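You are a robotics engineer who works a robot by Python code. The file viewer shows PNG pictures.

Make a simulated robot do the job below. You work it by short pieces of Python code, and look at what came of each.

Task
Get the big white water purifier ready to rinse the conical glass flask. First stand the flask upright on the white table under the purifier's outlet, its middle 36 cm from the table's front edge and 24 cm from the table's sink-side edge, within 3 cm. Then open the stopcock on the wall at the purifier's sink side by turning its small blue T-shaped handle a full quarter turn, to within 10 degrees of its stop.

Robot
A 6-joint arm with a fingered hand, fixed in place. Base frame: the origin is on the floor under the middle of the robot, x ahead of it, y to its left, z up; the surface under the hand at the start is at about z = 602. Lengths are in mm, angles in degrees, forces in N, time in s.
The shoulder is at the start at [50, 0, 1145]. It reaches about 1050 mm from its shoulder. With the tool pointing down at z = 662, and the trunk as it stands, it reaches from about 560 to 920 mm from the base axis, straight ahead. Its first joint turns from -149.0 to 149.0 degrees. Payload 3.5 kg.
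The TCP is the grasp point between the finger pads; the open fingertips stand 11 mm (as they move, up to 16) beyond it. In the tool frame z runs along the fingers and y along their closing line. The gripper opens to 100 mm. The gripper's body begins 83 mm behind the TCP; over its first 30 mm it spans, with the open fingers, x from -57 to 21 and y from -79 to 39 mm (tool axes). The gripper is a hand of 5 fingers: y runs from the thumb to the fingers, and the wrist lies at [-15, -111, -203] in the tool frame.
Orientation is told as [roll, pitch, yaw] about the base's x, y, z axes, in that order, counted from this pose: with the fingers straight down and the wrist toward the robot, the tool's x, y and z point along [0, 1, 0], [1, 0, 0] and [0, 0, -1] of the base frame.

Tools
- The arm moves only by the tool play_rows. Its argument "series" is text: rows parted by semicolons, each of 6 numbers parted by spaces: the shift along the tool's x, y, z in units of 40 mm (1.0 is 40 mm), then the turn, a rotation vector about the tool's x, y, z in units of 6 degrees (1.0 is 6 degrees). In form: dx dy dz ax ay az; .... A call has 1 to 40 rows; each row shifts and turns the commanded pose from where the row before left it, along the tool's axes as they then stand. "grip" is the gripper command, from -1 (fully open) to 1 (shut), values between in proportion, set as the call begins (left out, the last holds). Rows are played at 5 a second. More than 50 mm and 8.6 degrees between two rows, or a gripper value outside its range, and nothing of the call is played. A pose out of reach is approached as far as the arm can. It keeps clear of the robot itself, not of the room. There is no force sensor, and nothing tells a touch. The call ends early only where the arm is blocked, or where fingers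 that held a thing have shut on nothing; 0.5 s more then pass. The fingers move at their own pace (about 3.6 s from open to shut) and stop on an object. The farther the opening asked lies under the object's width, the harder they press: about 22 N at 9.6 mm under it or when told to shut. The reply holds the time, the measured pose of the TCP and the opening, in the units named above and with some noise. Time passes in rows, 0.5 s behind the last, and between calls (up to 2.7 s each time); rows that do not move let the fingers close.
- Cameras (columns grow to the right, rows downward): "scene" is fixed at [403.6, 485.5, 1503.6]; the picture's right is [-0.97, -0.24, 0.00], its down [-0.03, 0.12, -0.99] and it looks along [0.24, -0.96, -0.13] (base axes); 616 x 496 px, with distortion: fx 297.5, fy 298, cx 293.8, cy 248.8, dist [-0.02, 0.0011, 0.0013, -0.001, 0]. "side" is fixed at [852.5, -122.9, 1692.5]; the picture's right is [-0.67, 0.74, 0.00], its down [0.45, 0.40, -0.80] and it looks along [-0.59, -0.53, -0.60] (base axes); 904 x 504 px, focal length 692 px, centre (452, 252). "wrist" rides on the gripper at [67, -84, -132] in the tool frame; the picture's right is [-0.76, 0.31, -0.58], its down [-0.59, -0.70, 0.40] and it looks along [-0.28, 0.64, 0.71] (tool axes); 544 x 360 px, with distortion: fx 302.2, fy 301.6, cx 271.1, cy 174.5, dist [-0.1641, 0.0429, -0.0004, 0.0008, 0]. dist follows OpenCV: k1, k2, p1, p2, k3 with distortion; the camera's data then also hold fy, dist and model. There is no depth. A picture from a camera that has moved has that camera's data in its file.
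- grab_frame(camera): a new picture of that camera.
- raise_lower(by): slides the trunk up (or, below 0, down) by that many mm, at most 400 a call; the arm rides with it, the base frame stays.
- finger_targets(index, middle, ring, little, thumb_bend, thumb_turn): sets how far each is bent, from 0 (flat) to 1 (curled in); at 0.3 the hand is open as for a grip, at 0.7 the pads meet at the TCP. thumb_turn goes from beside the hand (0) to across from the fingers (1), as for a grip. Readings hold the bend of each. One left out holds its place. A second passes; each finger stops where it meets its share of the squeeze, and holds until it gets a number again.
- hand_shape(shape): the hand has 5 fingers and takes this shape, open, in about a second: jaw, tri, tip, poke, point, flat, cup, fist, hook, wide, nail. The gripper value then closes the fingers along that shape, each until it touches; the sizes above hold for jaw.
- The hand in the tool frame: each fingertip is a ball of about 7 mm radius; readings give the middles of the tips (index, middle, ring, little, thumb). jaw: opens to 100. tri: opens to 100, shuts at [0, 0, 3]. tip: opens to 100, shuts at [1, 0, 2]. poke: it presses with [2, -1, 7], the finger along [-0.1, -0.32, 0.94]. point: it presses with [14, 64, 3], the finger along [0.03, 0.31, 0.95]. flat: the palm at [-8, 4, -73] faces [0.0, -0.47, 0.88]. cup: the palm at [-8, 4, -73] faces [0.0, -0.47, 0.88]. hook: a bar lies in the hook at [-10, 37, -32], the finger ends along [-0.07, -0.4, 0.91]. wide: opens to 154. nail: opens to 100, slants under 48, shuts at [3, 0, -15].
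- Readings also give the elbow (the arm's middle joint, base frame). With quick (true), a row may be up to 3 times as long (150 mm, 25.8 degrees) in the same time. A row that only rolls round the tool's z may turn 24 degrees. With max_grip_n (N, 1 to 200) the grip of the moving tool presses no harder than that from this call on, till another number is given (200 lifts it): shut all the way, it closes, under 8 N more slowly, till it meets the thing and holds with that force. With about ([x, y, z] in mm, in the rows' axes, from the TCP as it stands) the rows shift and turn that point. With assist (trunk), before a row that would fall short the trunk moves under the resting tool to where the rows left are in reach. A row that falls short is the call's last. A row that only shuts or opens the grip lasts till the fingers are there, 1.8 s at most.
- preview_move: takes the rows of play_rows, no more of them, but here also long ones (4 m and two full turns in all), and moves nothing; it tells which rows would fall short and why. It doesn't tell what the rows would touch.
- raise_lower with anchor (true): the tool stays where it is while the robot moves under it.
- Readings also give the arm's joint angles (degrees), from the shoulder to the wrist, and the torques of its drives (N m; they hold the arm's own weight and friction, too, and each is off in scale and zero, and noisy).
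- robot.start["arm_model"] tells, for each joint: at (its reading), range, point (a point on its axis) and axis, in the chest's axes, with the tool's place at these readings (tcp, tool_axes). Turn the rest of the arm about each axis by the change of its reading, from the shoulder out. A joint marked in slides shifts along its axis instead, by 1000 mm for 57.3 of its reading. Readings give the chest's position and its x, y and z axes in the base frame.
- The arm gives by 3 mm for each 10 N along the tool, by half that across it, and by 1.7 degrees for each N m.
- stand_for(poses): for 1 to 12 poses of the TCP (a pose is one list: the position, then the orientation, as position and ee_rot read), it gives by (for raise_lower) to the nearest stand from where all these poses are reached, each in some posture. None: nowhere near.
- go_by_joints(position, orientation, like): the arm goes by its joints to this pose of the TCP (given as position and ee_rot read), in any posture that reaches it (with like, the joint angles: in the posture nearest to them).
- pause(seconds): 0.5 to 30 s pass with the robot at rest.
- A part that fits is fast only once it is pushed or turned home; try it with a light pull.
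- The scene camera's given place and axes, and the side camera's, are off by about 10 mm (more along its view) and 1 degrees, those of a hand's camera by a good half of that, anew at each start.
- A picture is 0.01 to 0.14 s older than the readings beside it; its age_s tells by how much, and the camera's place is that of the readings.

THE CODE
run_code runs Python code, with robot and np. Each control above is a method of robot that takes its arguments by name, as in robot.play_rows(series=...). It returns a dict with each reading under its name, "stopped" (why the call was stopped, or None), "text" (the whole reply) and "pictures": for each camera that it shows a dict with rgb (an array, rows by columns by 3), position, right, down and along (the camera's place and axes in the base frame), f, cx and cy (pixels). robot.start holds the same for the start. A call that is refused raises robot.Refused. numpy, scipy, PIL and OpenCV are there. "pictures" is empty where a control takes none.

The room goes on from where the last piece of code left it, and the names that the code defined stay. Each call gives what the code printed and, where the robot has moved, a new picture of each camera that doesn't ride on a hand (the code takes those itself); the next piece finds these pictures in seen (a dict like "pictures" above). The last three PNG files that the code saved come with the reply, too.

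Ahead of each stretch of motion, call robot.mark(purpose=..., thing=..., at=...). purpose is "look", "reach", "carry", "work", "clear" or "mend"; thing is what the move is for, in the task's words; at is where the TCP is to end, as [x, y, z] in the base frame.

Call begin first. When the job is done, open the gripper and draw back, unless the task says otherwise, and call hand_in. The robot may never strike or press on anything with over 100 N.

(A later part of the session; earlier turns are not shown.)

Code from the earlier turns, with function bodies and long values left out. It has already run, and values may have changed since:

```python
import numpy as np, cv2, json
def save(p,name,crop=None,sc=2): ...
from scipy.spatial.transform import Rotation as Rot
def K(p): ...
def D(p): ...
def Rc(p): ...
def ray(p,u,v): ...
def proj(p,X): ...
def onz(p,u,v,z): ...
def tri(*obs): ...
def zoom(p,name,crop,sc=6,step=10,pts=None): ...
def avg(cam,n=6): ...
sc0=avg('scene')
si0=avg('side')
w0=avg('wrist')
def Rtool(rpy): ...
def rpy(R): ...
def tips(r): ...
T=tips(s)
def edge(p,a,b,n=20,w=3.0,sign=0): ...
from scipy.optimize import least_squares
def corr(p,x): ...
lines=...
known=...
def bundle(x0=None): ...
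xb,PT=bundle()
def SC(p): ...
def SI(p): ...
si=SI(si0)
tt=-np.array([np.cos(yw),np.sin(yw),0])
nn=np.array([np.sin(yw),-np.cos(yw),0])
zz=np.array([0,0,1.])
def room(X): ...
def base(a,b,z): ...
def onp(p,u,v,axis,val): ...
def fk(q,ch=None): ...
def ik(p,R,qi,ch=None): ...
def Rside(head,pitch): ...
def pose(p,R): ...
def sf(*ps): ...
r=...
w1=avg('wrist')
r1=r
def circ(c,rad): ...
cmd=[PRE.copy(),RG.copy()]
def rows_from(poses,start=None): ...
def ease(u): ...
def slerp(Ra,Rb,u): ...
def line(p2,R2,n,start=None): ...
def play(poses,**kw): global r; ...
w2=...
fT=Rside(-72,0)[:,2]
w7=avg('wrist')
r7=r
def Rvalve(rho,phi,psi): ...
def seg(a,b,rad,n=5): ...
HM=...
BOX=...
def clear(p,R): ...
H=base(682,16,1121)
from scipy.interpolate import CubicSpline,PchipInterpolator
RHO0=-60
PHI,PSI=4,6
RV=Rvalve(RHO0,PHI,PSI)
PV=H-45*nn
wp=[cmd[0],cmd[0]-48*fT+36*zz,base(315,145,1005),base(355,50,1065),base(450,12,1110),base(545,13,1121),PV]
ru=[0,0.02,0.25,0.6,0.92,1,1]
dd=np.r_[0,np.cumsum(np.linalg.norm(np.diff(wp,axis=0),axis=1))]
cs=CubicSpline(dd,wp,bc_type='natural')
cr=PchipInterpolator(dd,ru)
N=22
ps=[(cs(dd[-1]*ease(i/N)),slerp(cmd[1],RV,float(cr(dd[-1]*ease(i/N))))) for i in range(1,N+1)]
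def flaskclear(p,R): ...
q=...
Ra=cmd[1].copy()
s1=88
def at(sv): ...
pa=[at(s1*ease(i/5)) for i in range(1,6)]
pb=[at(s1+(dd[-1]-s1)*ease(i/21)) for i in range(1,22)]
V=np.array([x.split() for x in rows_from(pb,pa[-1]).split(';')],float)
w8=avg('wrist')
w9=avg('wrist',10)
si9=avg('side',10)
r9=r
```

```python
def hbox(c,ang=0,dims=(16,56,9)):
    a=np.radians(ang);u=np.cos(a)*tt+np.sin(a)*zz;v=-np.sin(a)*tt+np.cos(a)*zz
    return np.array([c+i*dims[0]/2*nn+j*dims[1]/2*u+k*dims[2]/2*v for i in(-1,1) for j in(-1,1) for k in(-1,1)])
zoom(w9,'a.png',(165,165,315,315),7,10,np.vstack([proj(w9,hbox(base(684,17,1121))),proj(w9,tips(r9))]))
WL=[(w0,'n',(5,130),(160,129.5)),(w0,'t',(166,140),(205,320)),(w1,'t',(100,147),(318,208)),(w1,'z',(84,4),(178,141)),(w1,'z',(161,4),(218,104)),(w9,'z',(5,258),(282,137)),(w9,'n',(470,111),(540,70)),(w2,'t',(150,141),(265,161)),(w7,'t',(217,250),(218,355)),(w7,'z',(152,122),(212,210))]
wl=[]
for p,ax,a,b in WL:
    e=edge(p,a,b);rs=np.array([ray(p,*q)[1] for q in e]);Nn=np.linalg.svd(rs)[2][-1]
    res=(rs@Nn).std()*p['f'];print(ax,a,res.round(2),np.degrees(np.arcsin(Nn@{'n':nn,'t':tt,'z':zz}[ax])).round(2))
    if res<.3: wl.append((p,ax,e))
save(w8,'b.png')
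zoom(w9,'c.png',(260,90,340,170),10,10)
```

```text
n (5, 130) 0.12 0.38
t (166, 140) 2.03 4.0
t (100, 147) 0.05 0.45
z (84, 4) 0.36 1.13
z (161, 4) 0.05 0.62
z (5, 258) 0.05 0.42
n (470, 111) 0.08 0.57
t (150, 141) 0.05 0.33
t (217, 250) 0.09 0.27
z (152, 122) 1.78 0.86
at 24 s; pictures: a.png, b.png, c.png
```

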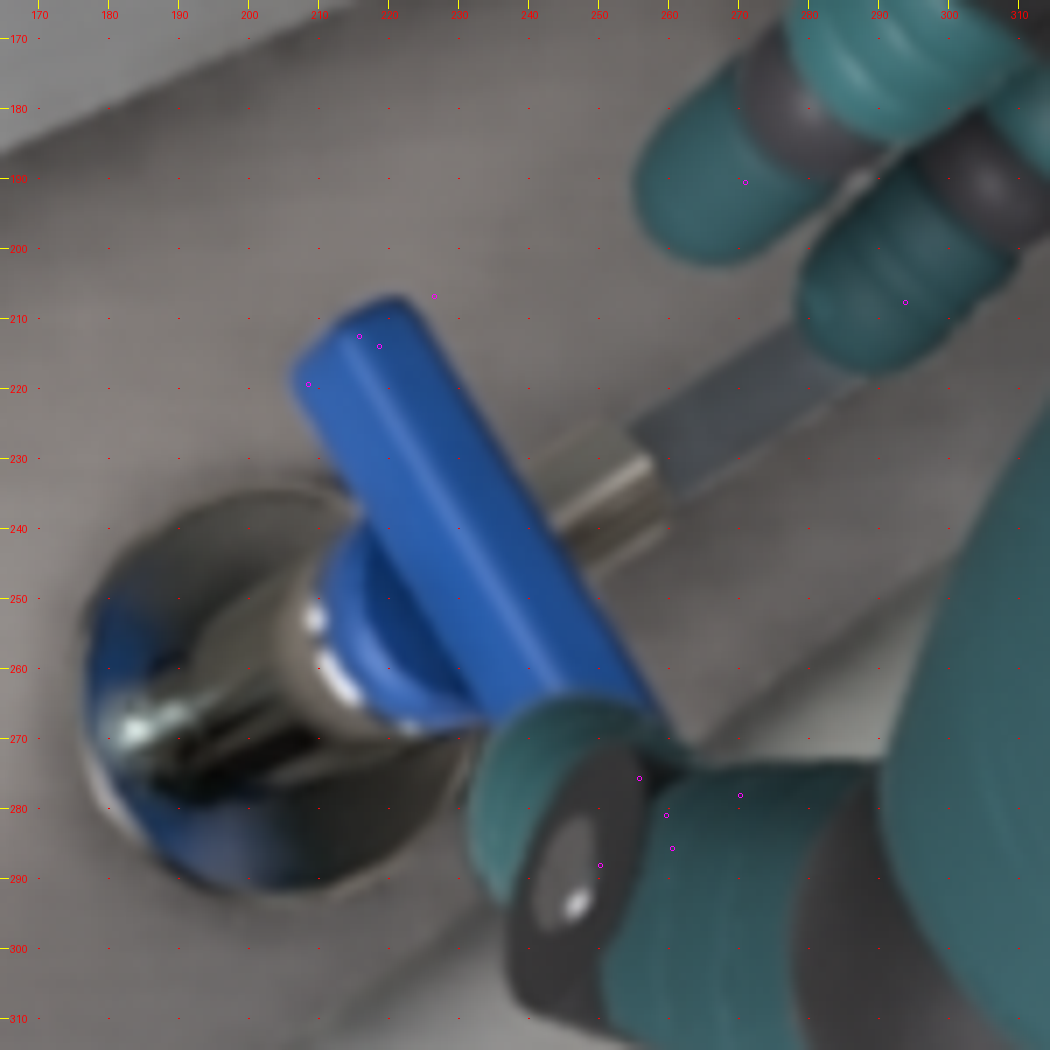

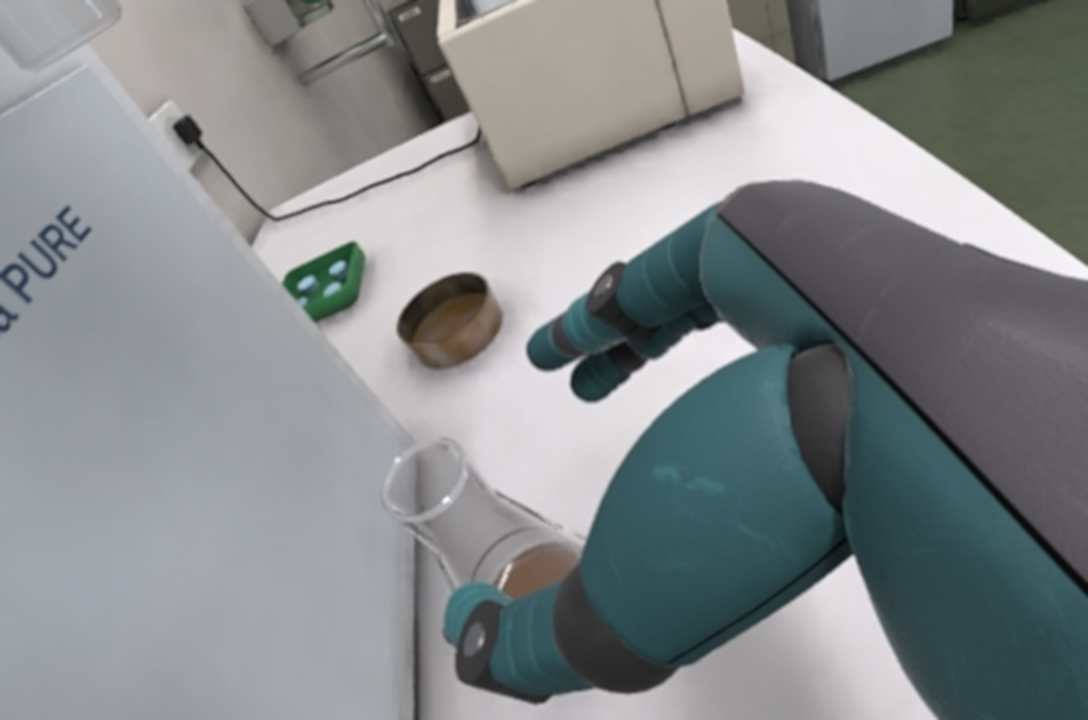

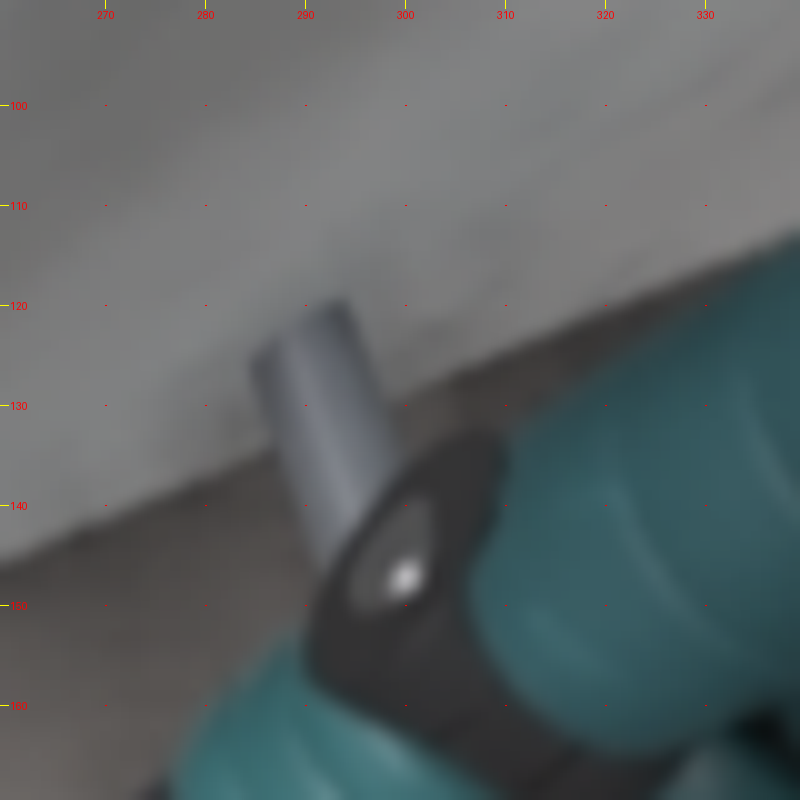

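```python
def wcorr(p,x):
    q=dict(p);U,_,Vt=np.linalg.svd(Rc(p));Rr=U@Vt
    q['position']=p['position']+Rr.T@x[:3];q['right'],q['down'],q['along']=Rot.from_rotvec(np.radians(x[3:6])).as_matrix()@Rr;return q
def sil(p,c,ang,dims,pts,rad=2.):
    h=cv2.convexHull(proj(p,hbox(c,ang,np.array(dims)-2*rad)).astype(np.float32),returnPoints=False)[:,0]
    P=proj(p,hbox(c,ang,np.array(dims)-2*rad))[h];rp=rad*p['f']/((c-p['position'])@p['along']);out=[]
    E=np.roll(P,-1,0)-P;Nn=np.c_[E[:,1],-E[:,0]];Nn/=np.linalg.norm(Nn,axis=1)[:,None]
    if ((P.mean(0)-P[0])@Nn[0])>0:Nn=-Nn
    return np.array([((np.array(q)-P)*Nn).sum(1).max()-rp for q in pts])
SW=[(208,222.5),(214,233.5),(233,265.5),(226,212),(240,234.5),(258,265),(210,212.7),(216,208.3)]
SS=[(148,294),(143,306),(138,317),(162.5,297),(157,310),(153,320),(155,290.6),(145,323.6)]
T9=tips(r9);T1=tips(r1);T7=tips(r7)
known2=known+[('side',T9[0],(190.5,306.3),1.2),('side',T9[1],(187.2,319),1.2),('side',T9[3],(215,322),1.2),('side',T9[4-1]*0+T9[3],(220,330.3),1.2),('side',T1[0],(600.7,351.8),1),('side',T7[0],(418.3,287.5),1),('side',T7[1],(423.5,295.3),1)]
known2[8]=('side',T9[2],(215,322),1.2)
kw=[(w0,T[0],(288.3,156.8)),(w0,T[1],(304.8,173.3)),(w0,T[2],(326.3,184.8)),(w1,T1[0],(285,154.5)),(w1,T1[1],(302.5,171)),(w7,T7[0],(273.5,174)),(w7,T7[1],(295,190.3)),(w9,T9[0],(266,191.5)),(w9,T9[1],(289,207.5))]
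obs={'corner':[('scene',(450,461.3),.4),('side',(644.3,455.5),.5)],
'ftop':[('scene',(423.5,384.3),.4),('side',(551.7,364.3),.5),(w1,(230.3,259.3),1),(w2,(254,208),1.2)],
'ftop2':[('side',(409.7,298),.6),(w7,(246.5,218.3),1.2),(w8,(212.3,239.3),1)],
'hose':[('scene',(325,314.7),.7),('side',(177,337.5),.7),(w9,(289.3,122.7),1)],
'soap':[('scene',(304,329),.4),('side',(200,436),.8)]}
names=list(obs)
def f(x):
    C={'scene':corr(sc0,x[:6]),'side':corr(si0,x[6:12])};yw=np.radians(x[12]);xw=x[13:19];c=x[19:22];dims=x[22:25]
    cam=lambda k: C[k] if isinstance(k,str) else wcorr(k,xw)
    ax={'t':-np.array([np.cos(yw),np.sin(yw),0]),'n':np.array([np.sin(yw),-np.cos(yw),0]),'z':zz}
    r_=[x[:3]/8,x[3:6]/.7,x[6:9]/8,x[9:12]/.7,xw[:3]/4,xw[3:]/.4,(dims-[16,56,9])/[1,3,1]]
    for k,a,e in lines+wl:
        p=cam(k);rs=np.array([ray(p,*q)[1] for q in e[::2]]);Nn=np.cross(rs.mean(0),ax[a]);Nn/=np.linalg.norm(Nn);r_.append(rs@Nn*p['f']/.25)
    for k,X_,uv,sg in known2: r_.append((proj(C[k],X_)[0]-uv)/sg)
    for p,X_,uv in kw: r_.append((proj(cam(p),X_)[0]-uv)/2.5)
    for i,k in enumerate(names):
        for cc,uv,sg in obs[k]: r_.append((proj(cam(cc),x[25+3*i:28+3*i])[0]-uv)/sg)
    r_+=[sil(cam(w9),c,0,dims,SW)/.7,sil(C['side'],c,0,dims,SS)/.5,(proj(C['scene'],c)[0]-(315.3,293.3))/.6]
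    return np.concatenate(r_)
x0=np.r_[xb[:13],np.zeros(6),base(684,17,1121),16,56,9,PT['corner'],PT['flasktop'],base(360,240,933),PT['hose'],PT['soapcap']]
o=least_squares(f,x0,loss='soft_l1',max_nfev=40);sd=np.sqrt(np.diag(np.linalg.inv(o.jac.T@o.jac)));x2=o.x
print(o.cost,x2[:19].round(2));print('handle',room(x2[19:22]),sd[19:22].round(1),x2[22:25].round(1))
for i,k in enumerate(names): print(k,room(x2[25+3*i:28+3*i]))
def SI(p): return corr(p,x2[6:12])
def SC(p): return corr(p,x2[:6])
def WC(p): return wcorr(p,x2[13:19])
si=SI(si0);sc=SC(sc0);HC=x2[19:22].copy();HDm=x2[22:25].copy()
R9=Rtool(r9['ee_rot'])
for nme,a,b in [('index',(266,191.5),(190.5,306.3)),('middle',(289,207.5),(187.2,319)),('thumb',(247.5,280),(180,298.8))]:
    X_,e=tri((WC(w9),*a),(si,*b));print(nme,room(X_),e,(R9.T@(X_-r9['position'])).round(1))
print(room(T9))
print('pur back edge',room(onp(WC(w9),100,217,nn,738)))
```

```text
45.4036033855503 [ 1.08 -1.74  8.21  0.4   0.19 -1.05  1.24  1.88  3.89 -0.27  0.89 -0.28 44.99  2.93  0.23  6.    0.54  0.28 -0.21]
handle [ 682.6   16.5 1121.8] [0.7 1.4 1.2] [16.6 56.7  9.2]
corner [ -2.5  -3.6 798.2]
ftop [143.3  68.8 935. ]
ftop2 [357.7 237.8 933.9]
hose [ 694.3   86.9 1002.8]
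soap [625.3 -84.5 991.1]
index [ 641.7   35.4 1104.5] [0.6, 0.6] [ 9.  24.   4.4]
middle [ 644.    20.4 1095.3] [0.1, 0.1] [-8.7 24.5  4.9]
thumb [ 637.4    1.3 1145.5] [0.4, 0.4] [  0.4 -28.8   3. ]
[[ 641.8   37.1 1102.7]
 [ 643.3   20.7 1093.6]
 [ 597.   -14.8 1119.2]
 [ 589.8  -23.8 1111.3]
 [ 637.4    1.9 1143.1]]
pur back edge [ 738.    87.8 1179.5]
at 24 s; pictures: none, as the robot has not moved
```

```python
yw=np.radians(45);tt=-np.array([np.cos(yw),np.sin(yw),0]);nn=np.array([np.sin(yw),-np.cos(yw),0]);O=x2[25:28].copy();O[2]=0
print('handle',room(HC),'flask',room(x2[31:34]),'hose',room(x2[34:37]))
BOX['pur']=((440,89,798),(745,390,1302))
GP=np.array([3.5,-1,3.8]);AX=HC-1.2*nn
def vpose(rho,phi,psi):
    R=Rvalve(rho,phi,psi);return AX-R@GP,R
p,R=vpose(-60,1,5);print(ik(p,R,r['joint angles']),clear(p,R)[:3])
ps=line(p+np.array([0,-.5,.7]),R,6);pv=robot.preview_move(series=rows_from(ps));print(pv['text'])
if 'every row is in reach' in pv['text']:
    robot.mark(purpose='reach',thing='blue T-shaped handle of the stopcock',at=[float(v) for v in p])
    play(ps)
def look(ang=0):
    global wv,sv
    wv=WC(avg('wrist'));sv=SI(avg('side'))
    zoom(wv,'a.png',(175,140,335,300),6,10,proj(wv,hbox(HC,ang,HDm)))
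    zoom(sv,'b.png',(100,250,260,380),6,10,proj(sv,hbox(HC,ang,HDm)))
    print('tips rel. handle',(room(tips(r))-room(HC))[[0,1,4]].round(1).tolist())
look()
```

```text
handle [ 685.1   17.2 1121.8] flask [361.2 239.8 933.9] hose [ 697.1   87.5 1002.8]
(array([ 53.6,  93.7,   0. ,  18. , 156.4,  35.1,  -7.5]), np.float64(0.0)) [(31, 'fing', 'pipe'), (39, 'fing', 'pur'), (41, 'palm', 'pur')]
every row is in reach
fingertips at the last pose, as now bent (base frame): [[593.0, -857.0, 1101.0], [605.0, -847.0, 1092.0], [599.0, -790.0, 1120.0], [601.0, -779.0, 1114.0], [616.0, -832.0, 1142.0]]
time_s: 25.6
position: [605.2, -838.4, 1119.1]
ee_rot: [97.4, 59.8, -132.5]
gripper_width: 34.5
shape: tri
bend: [0.55, 0.55, 0.94, 0.96, 0.56, 1.0]
fingertips: [[9.6, 26.4, 4.4], [-9.2, 26.1, 4.0], [-22.4, -17.1, -40.9], [-33.3, -15.4, -49.4], [-0.3, -26.4, 2.8]]
joint angles: [53.5, 93.7, 0.0, 17.9, 156.1, 34.9, -7.2]
joint torques: [-1.24, 15.54, -0.82, 1.83, -0.46, -0.88, -0.07]
elbow: [462.5, -555.6, 1189.8]
joints allow a turn about the tool's z of: [0.0, -110.0]
trunk travel left (down, up): [-640.0, 70.0]
chest position: [-0.4, -0.7, 1144.1]
chest axes: [[1.0, 0.0, 0.0008], [0.0, 1.0, 0.0008], [-0.0008, -0.0008, 1.0]]
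stopped None err [ 0.3  1.3 -0.6] [-0.3  -0.18 -0.07] room [ 680.1   13.7 1119.1]
tips rel. handle [[-0.9, 18.3, -20.4], [0.4, 1.9, -29.6], [-2.7, -16.9, 20.1]]
at 26 s; pictures: scene, side, a.png, b.png
```

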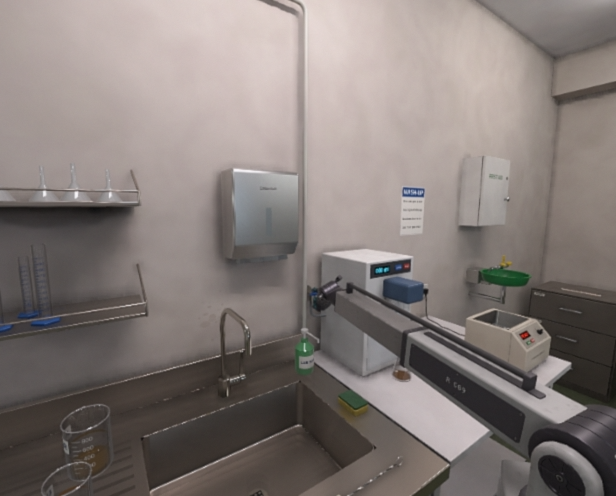

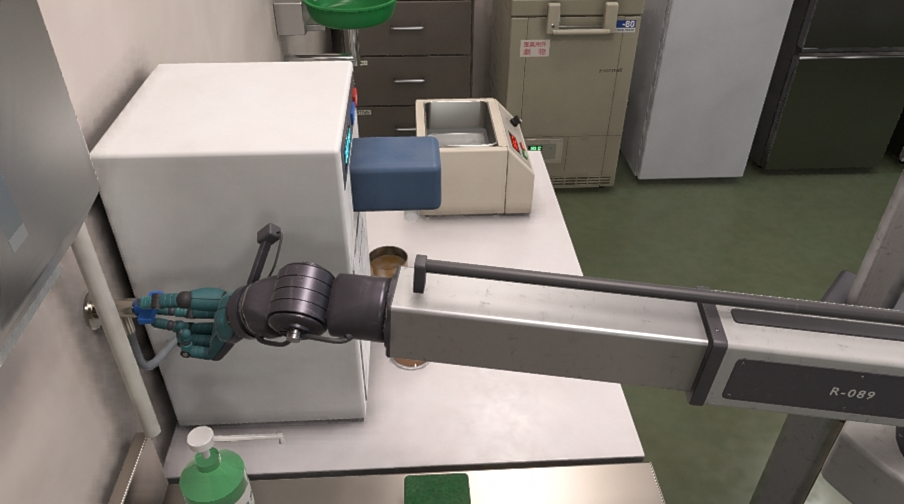

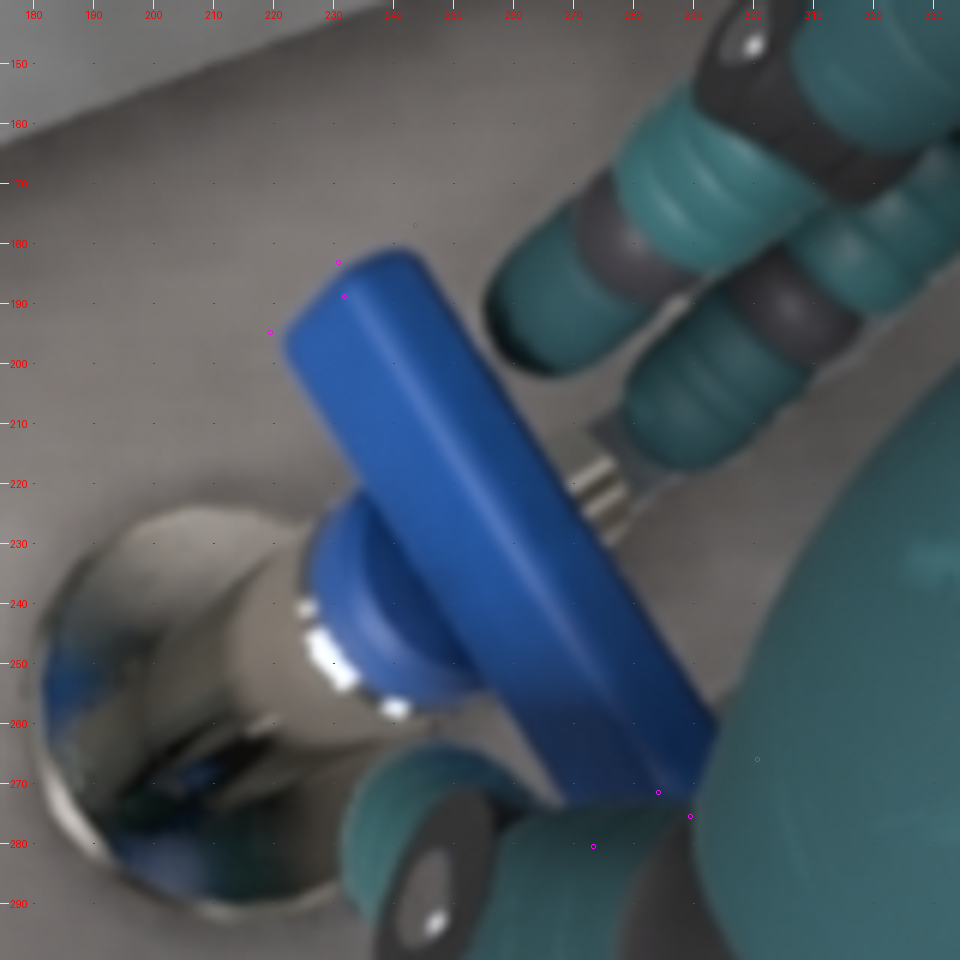

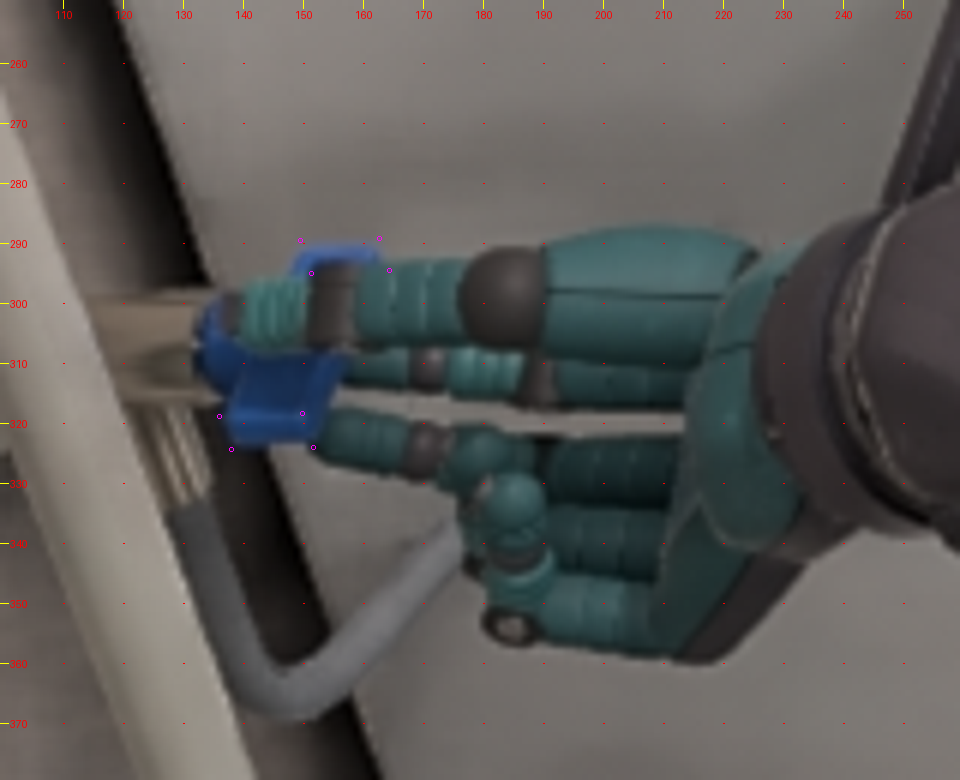

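```python
AX=HC-0.2*nn
robot.mark(purpose='work',thing='blue T-shaped handle of the stopcock',at=[float(v) for v in vpose(10,1,-2)[0]])
p=cmd[0]+1.0*nn
play([(p,cmd[1]),(p,cmd[1])],grip=1,max_grip_n=20)
look()
```

```text
time_s: 26.5
position: [605.1, -839.2, 1119.4]
ee_rot: [97.3, 59.8, -132.6]
gripper_width: 15.9
shape: tri
bend: [0.61, 0.64, 0.94, 0.96, 0.63, 1.0]
fingertips: [[9.1, 16.5, 4.3], [-8.9, 14.8, 4.2], [-22.4, -17.1, -40.9], [-33.3, -15.4, -49.4], [0.0, -16.6, 2.7]]
joint angles: [53.5, 93.7, 0.0, 18.0, 156.2, 34.9, -7.2]
joint torques: [-1.98, 16.47, -1.04, 1.89, -0.71, -1.15, -0.04]
elbow: [462.5, -555.6, 1189.8]
joints allow a turn about the tool's z of: [0.0, -110.0]
trunk travel left (down, up): [-640.0, 70.0]
chest position: [-0.3, -0.8, 1144.1]
chest axes: [[1.0, 0.0, 0.0008], [0.0, 1.0, 0.001], [-0.0008, -0.001, 1.0]]
stopped None err [-0.5  1.2 -0.3] [-0.27 -0.15 -0.09] room [ 680.6   14.3 1119.4]
tips rel. handle [[-0.7, 13.5, -11.8], [0.8, -2.8, -19.4], [-2.1, -11.0, 12.1]]
at 27 s; pictures: scene, side, a.png, b.png
```

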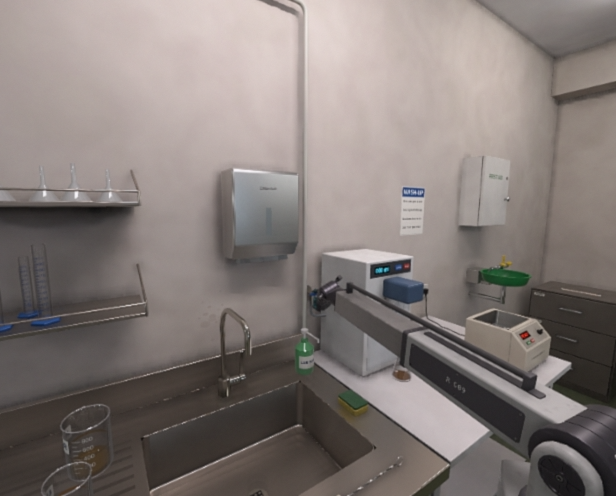

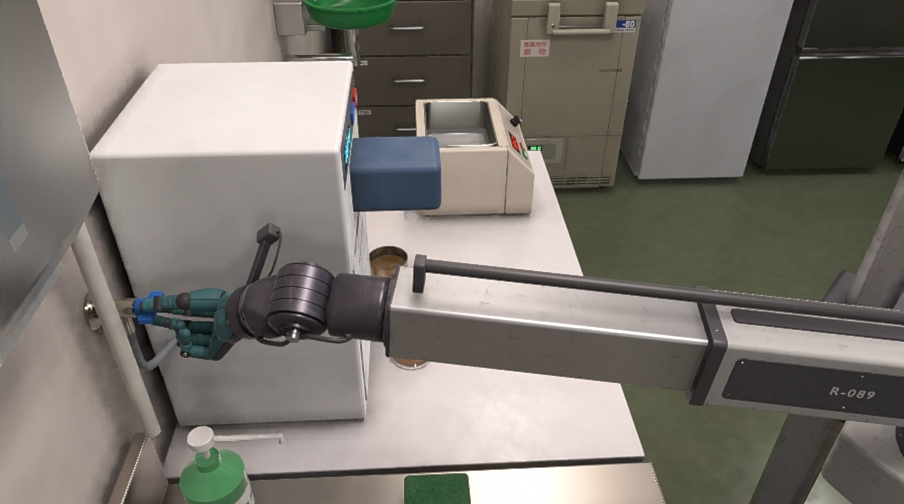

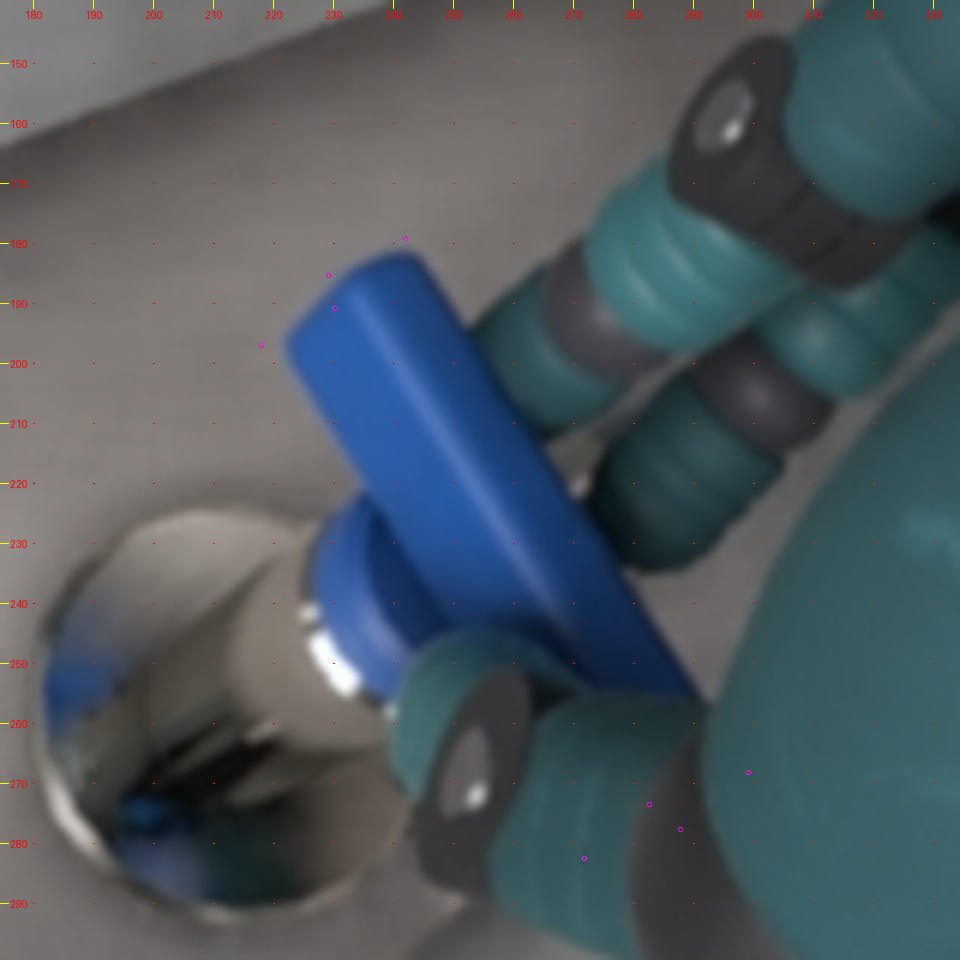

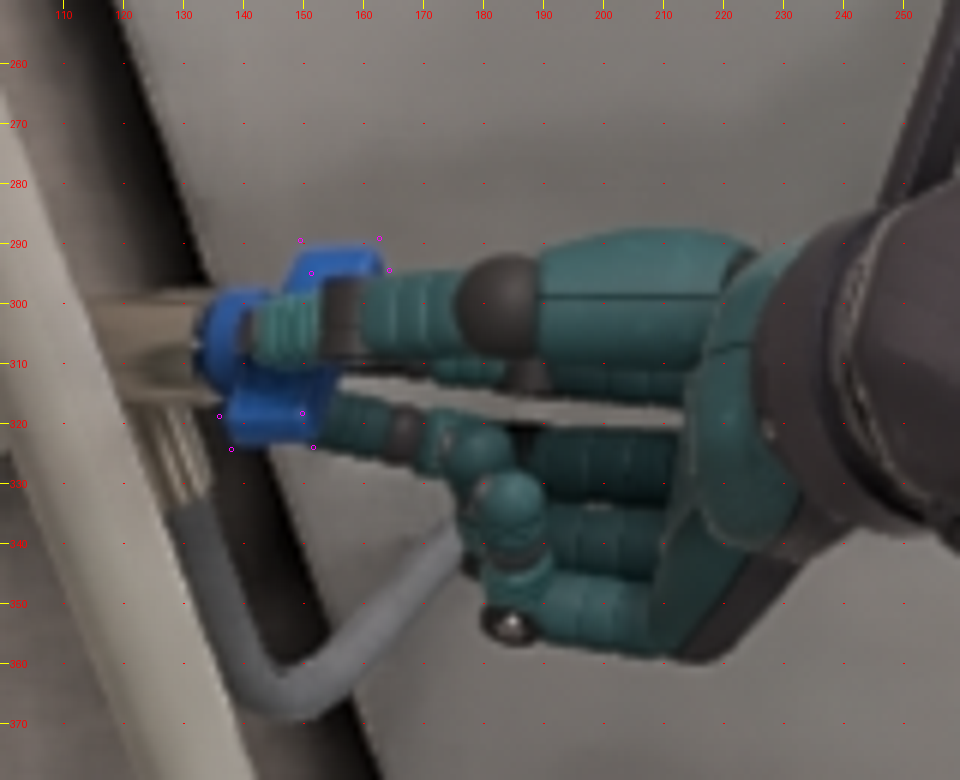

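```python
BI=np.array([0,-.5,.7])
def vp(rho):
    u=(rho+60)/95;p,R=vpose(rho,1,5-9*u);return p+BI,R
rho=-60
def turn(to,n):
    global rho
    ps=[vp(rho+(to-rho)*ease(i/n)) for i in range(1,n+1)]
    pv=robot.preview_move(series=rows_from(ps));print(pv['text'].split('\n')[0],clear(*ps[-1])[:3])
    assert 'every row is in reach' in pv['text']
    play(ps);rho=to
turn(-52,4);look(8)
```

```text
every row is in reach [(28, 'fing', 'pipe'), (34, 'fing', 'pur'), (37, 'palm', 'pur')]
time_s: 28.0
position: [605.7, -839.6, 1117.8]
ee_rot: [95.5, 52.0, -133.5]
gripper_width: 8.3
shape: tri
bend: [0.65, 0.71, 0.99, 1.0, 0.67, 1.0]
fingertips: [[7.7, 13.2, 3.0], [-9.1, 6.7, 1.6], [-23.0, -20.1, -50.6], [-31.7, -17.8, -59.9], [0.0, -11.7, 2.1]]
joint angles: [53.0, 93.0, 0.0, 17.9, 147.8, 33.7, -6.7]
joint torques: [-1.28, 15.98, -1.14, 2.15, -0.95, -1.06, -0.01]
elbow: [469.4, -550.2, 1181.8]
joints allow a turn about the tool's z of: [10.0, -100.0]
trunk travel left (down, up): [-640.0, 70.0]
chest position: [-0.2, -0.8, 1144.1]
chest axes: [[1.0, 0.0, 0.0007], [0.0, 1.0, 0.001], [-0.0007, -0.001, 1.0]]
stopped None err [ 0.4  1.1 -1.5] [ 0.07 -0.05 -0.1 ] room [ 681.3   14.2 1117.8]
tips rel. handle [[-1.1, 11.3, -9.5], [-1.4, -6.0, -14.8], [-1.8, -10.1, 5.3]]
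at 28 s; pictures: scene, side, a.png, b.png
```

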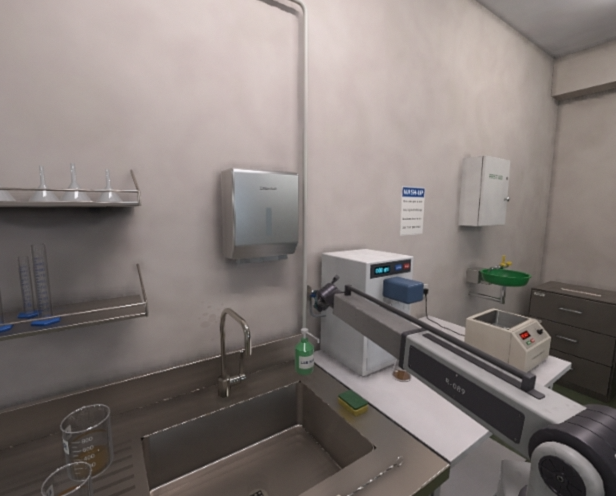

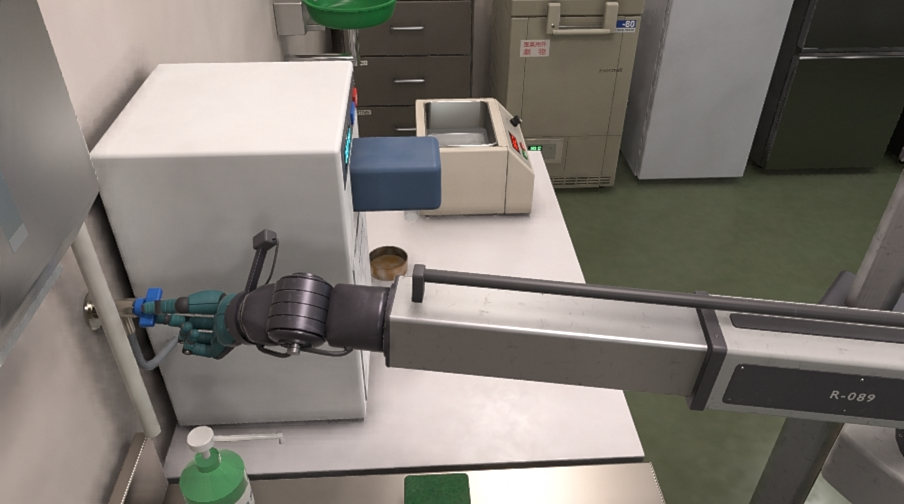

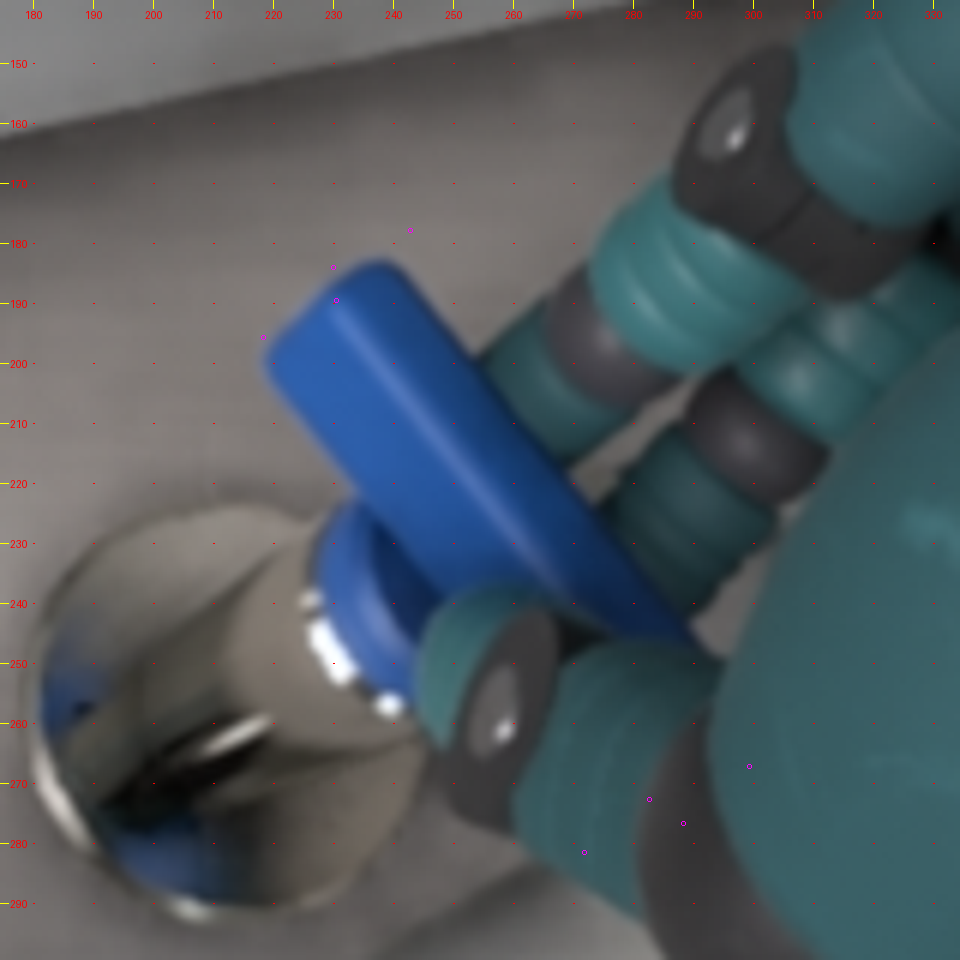

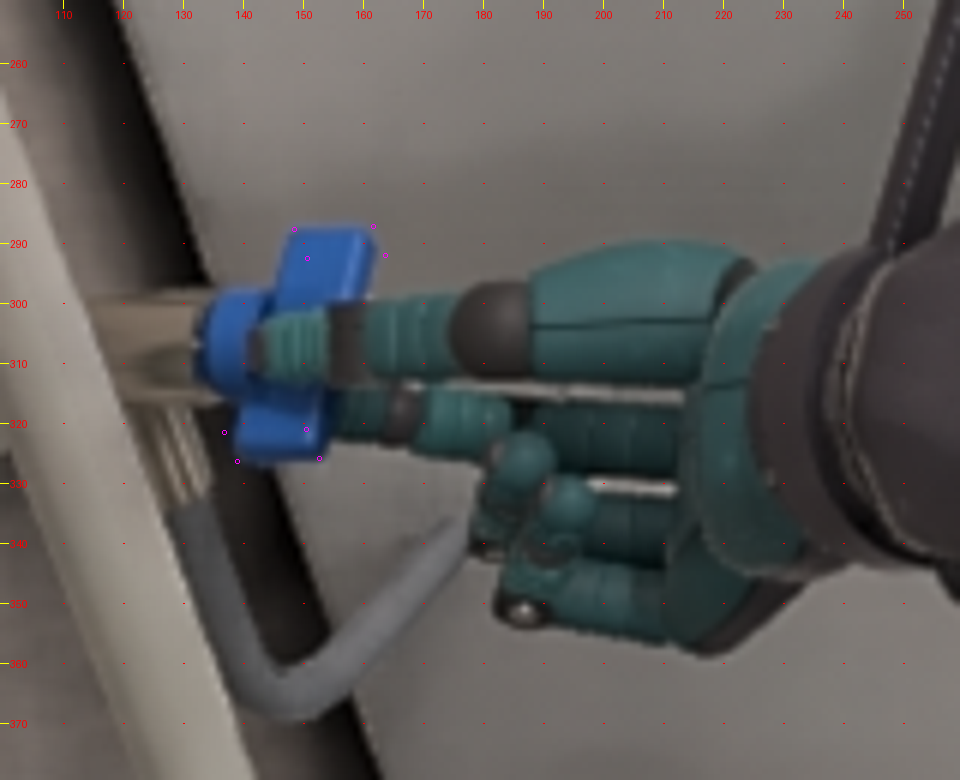

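```python
BI=np.array([0,-.8,1.5])
turn(8,14);look(75)
def hangle(p,c=None):
    im=p['rgb'].astype(float);b=(im[...,2]-np.maximum(im[...,0],im[...,1])*1.35>8)
    return b
```

```text
every row is in reach [(20, 'fing', 'pur'), (23, 'palm', 'pur'), (25, 'fing', 'pipe')]
time_s: 31.1
position: [602.7, -843.7, 1116.3]
ee_rot: [88.2, -7.8, -133.8]
gripper_width: 8.3
shape: tri
bend: [0.67, 0.71, 1.0, 1.0, 0.67, 1.0]
fingertips: [[8.0, 12.4, 3.4], [-9.1, 6.7, 1.6], [-23.0, -18.5, -56.0], [-32.1, -16.1, -62.6], [-1.0, -11.5, 1.3]]
joint angles: [52.2, 86.4, 0.0, 17.7, 76.6, 29.3, 6.1]
joint torques: [0.78, 19.85, -1.04, 0.51, -1.84, 0.29, 0.17]
elbow: [469.6, -543.1, 1101.1]
joints allow a turn about the tool's z of: [60.0, -70.0]
trunk travel left (down, up): [-640.0, 70.0]
chest position: [0.1, -0.9, 1144.1]
chest axes: [[1.0, 0.0001, 0.0004], [-0.0001, 1.0, 0.001], [-0.0004, -0.001, 1.0]]
stopped None err [ 0.4 -0.3 -3.8] [0.27 0.03 0.16] room [ 682.1   19.2 1116.3]
tips rel. handle [[0.9, 13.1, 4.0], [-1.5, 9.8, -13.7], [-1.9, -9.3, -8.1]]
at 31 s; pictures: scene, side, a.png, b.png
```

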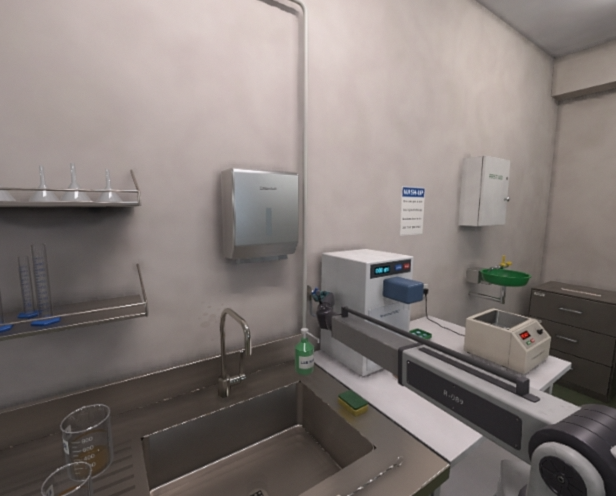

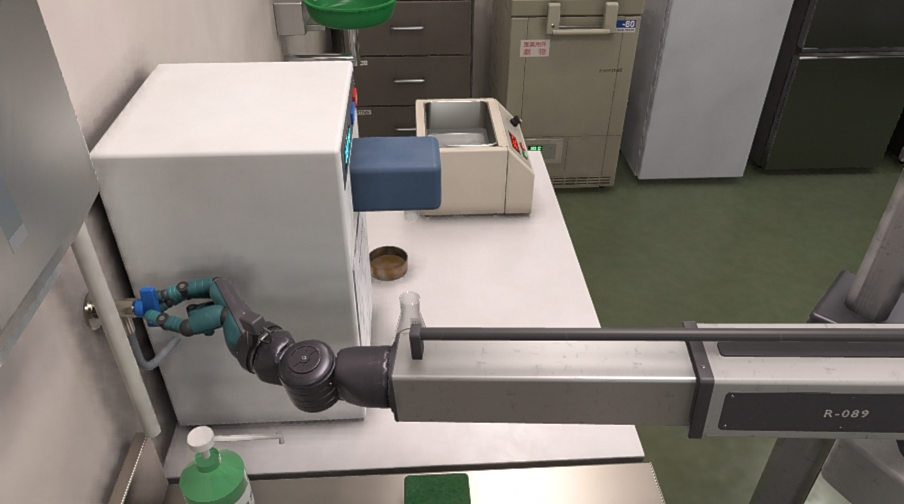

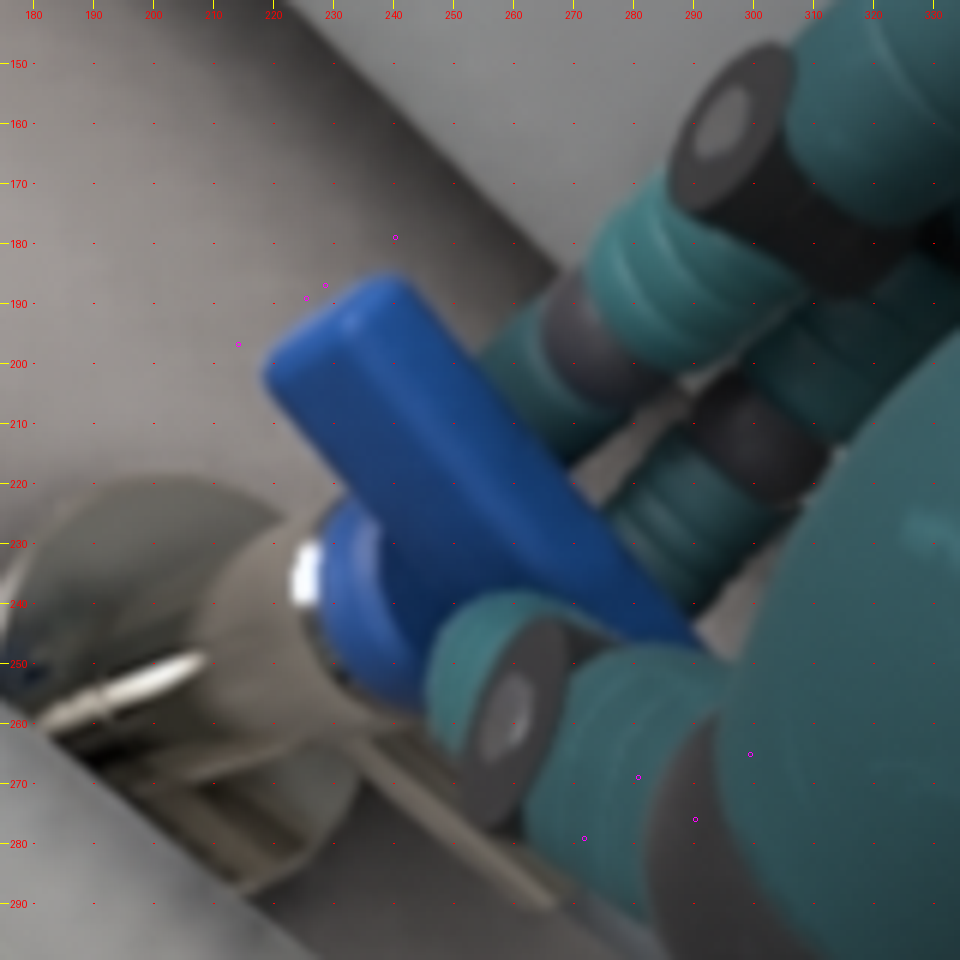

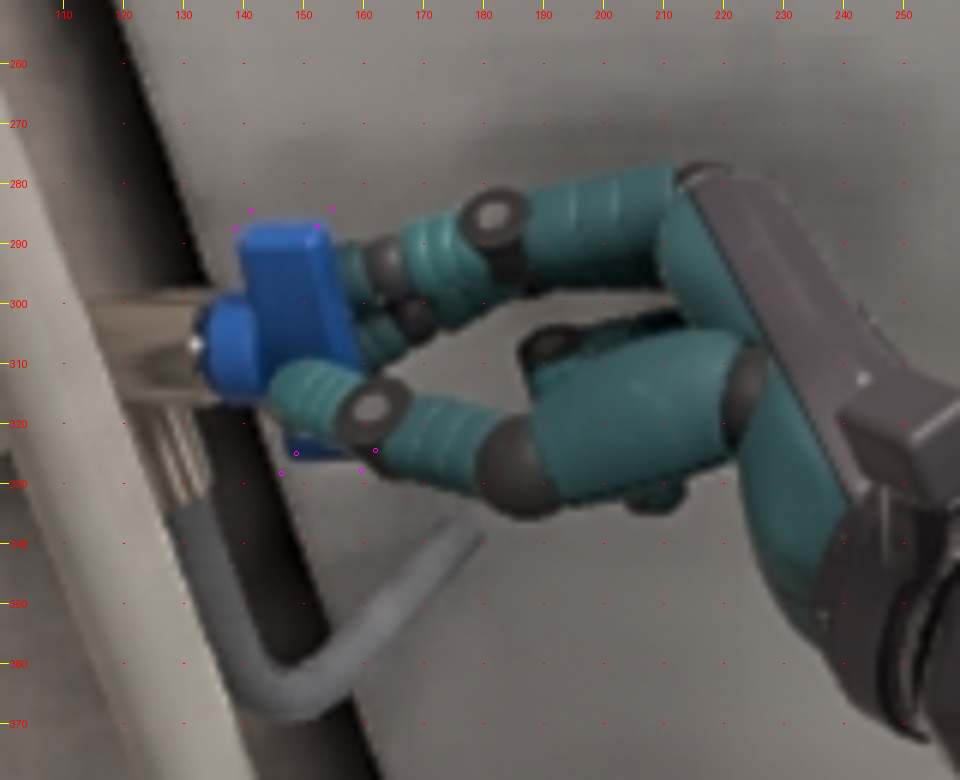

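```python
def wang(p,a,b):
    q=dict(p);im=p['rgb'].astype(float);bl=(im[...,2]-im[...,1]);q['rgb']=np.repeat(bl[...,None],3,2)
    e=edge(q,a,b,15,w=3.5);rs=np.array([ray(p,*x)[1] for x in e]);Nn=np.linalg.svd(rs)[2][-1];d=np.cross(Nn,nn)
    return (np.degrees(np.arctan2(d@zz,d@tt))%180).round(1),((rs@Nn).std()*p['f']).round(2)
A1=wang(wv,(246,190),(289,245));print(A1,wang(wv,(221,207),(231,219)))
rem=float(np.clip(90-A1[0],10,15));print(rem)
BI=np.array([0,-.8,0.5])
turn(rho+rem,6);look(90)
print(wang(wv,(246,190),(289,245)))
```

```text
(np.float64(81.2), np.float64(0.12)) (np.float64(81.1), np.float64(0.04))
10.0
every row is in reach [(17, 'palm', 'pur'), (18, 'fing', 'pur'), (26, 'fing', 'pipe')]
time_s: 32.7
position: [602.3, -844.1, 1116.1]
ee_rot: [87.4, -17.5, -133.7]
gripper_width: 8.3
shape: tri
bend: [0.66, 0.71, 1.0, 1.0, 0.67, 1.0]
fingertips: [[8.0, 12.4, 3.4], [-9.1, 6.7, 1.6], [-23.0, -18.5, -56.0], [-32.1, -16.1, -62.6], [-1.0, -11.5, 1.3]]
joint angles: [52.6, 85.2, 0.0, 17.8, 64.2, 30.4, 9.1]
joint torques: [-0.46, 18.65, -0.93, 1.37, -1.67, 0.45, 0.07]
elbow: [468.1, -546.2, 1086.2]
joints allow a turn about the tool's z of: [70.0, -60.0]
trunk travel left (down, up): [-640.0, 70.0]
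chest position: [-0.2, -0.8, 1144.1]
chest axes: [[1.0, 0.0, 0.0007], [0.0, 1.0, 0.001], [-0.0007, -0.001, 1.0]]
stopped None err [ 0.4 -0.3 -3.3] [ 0.25 -0.39  0.28] room [ 682.1   19.8 1116.1]
tips rel. handle [[1.0, 11.9, 5.5], [-1.6, 11.7, -12.4], [-2.0, -8.1, -10.2]]
(np.float64(90.2), np.float64(0.1))
at 33 s; pictures: scene, side, a.png, b.png
```

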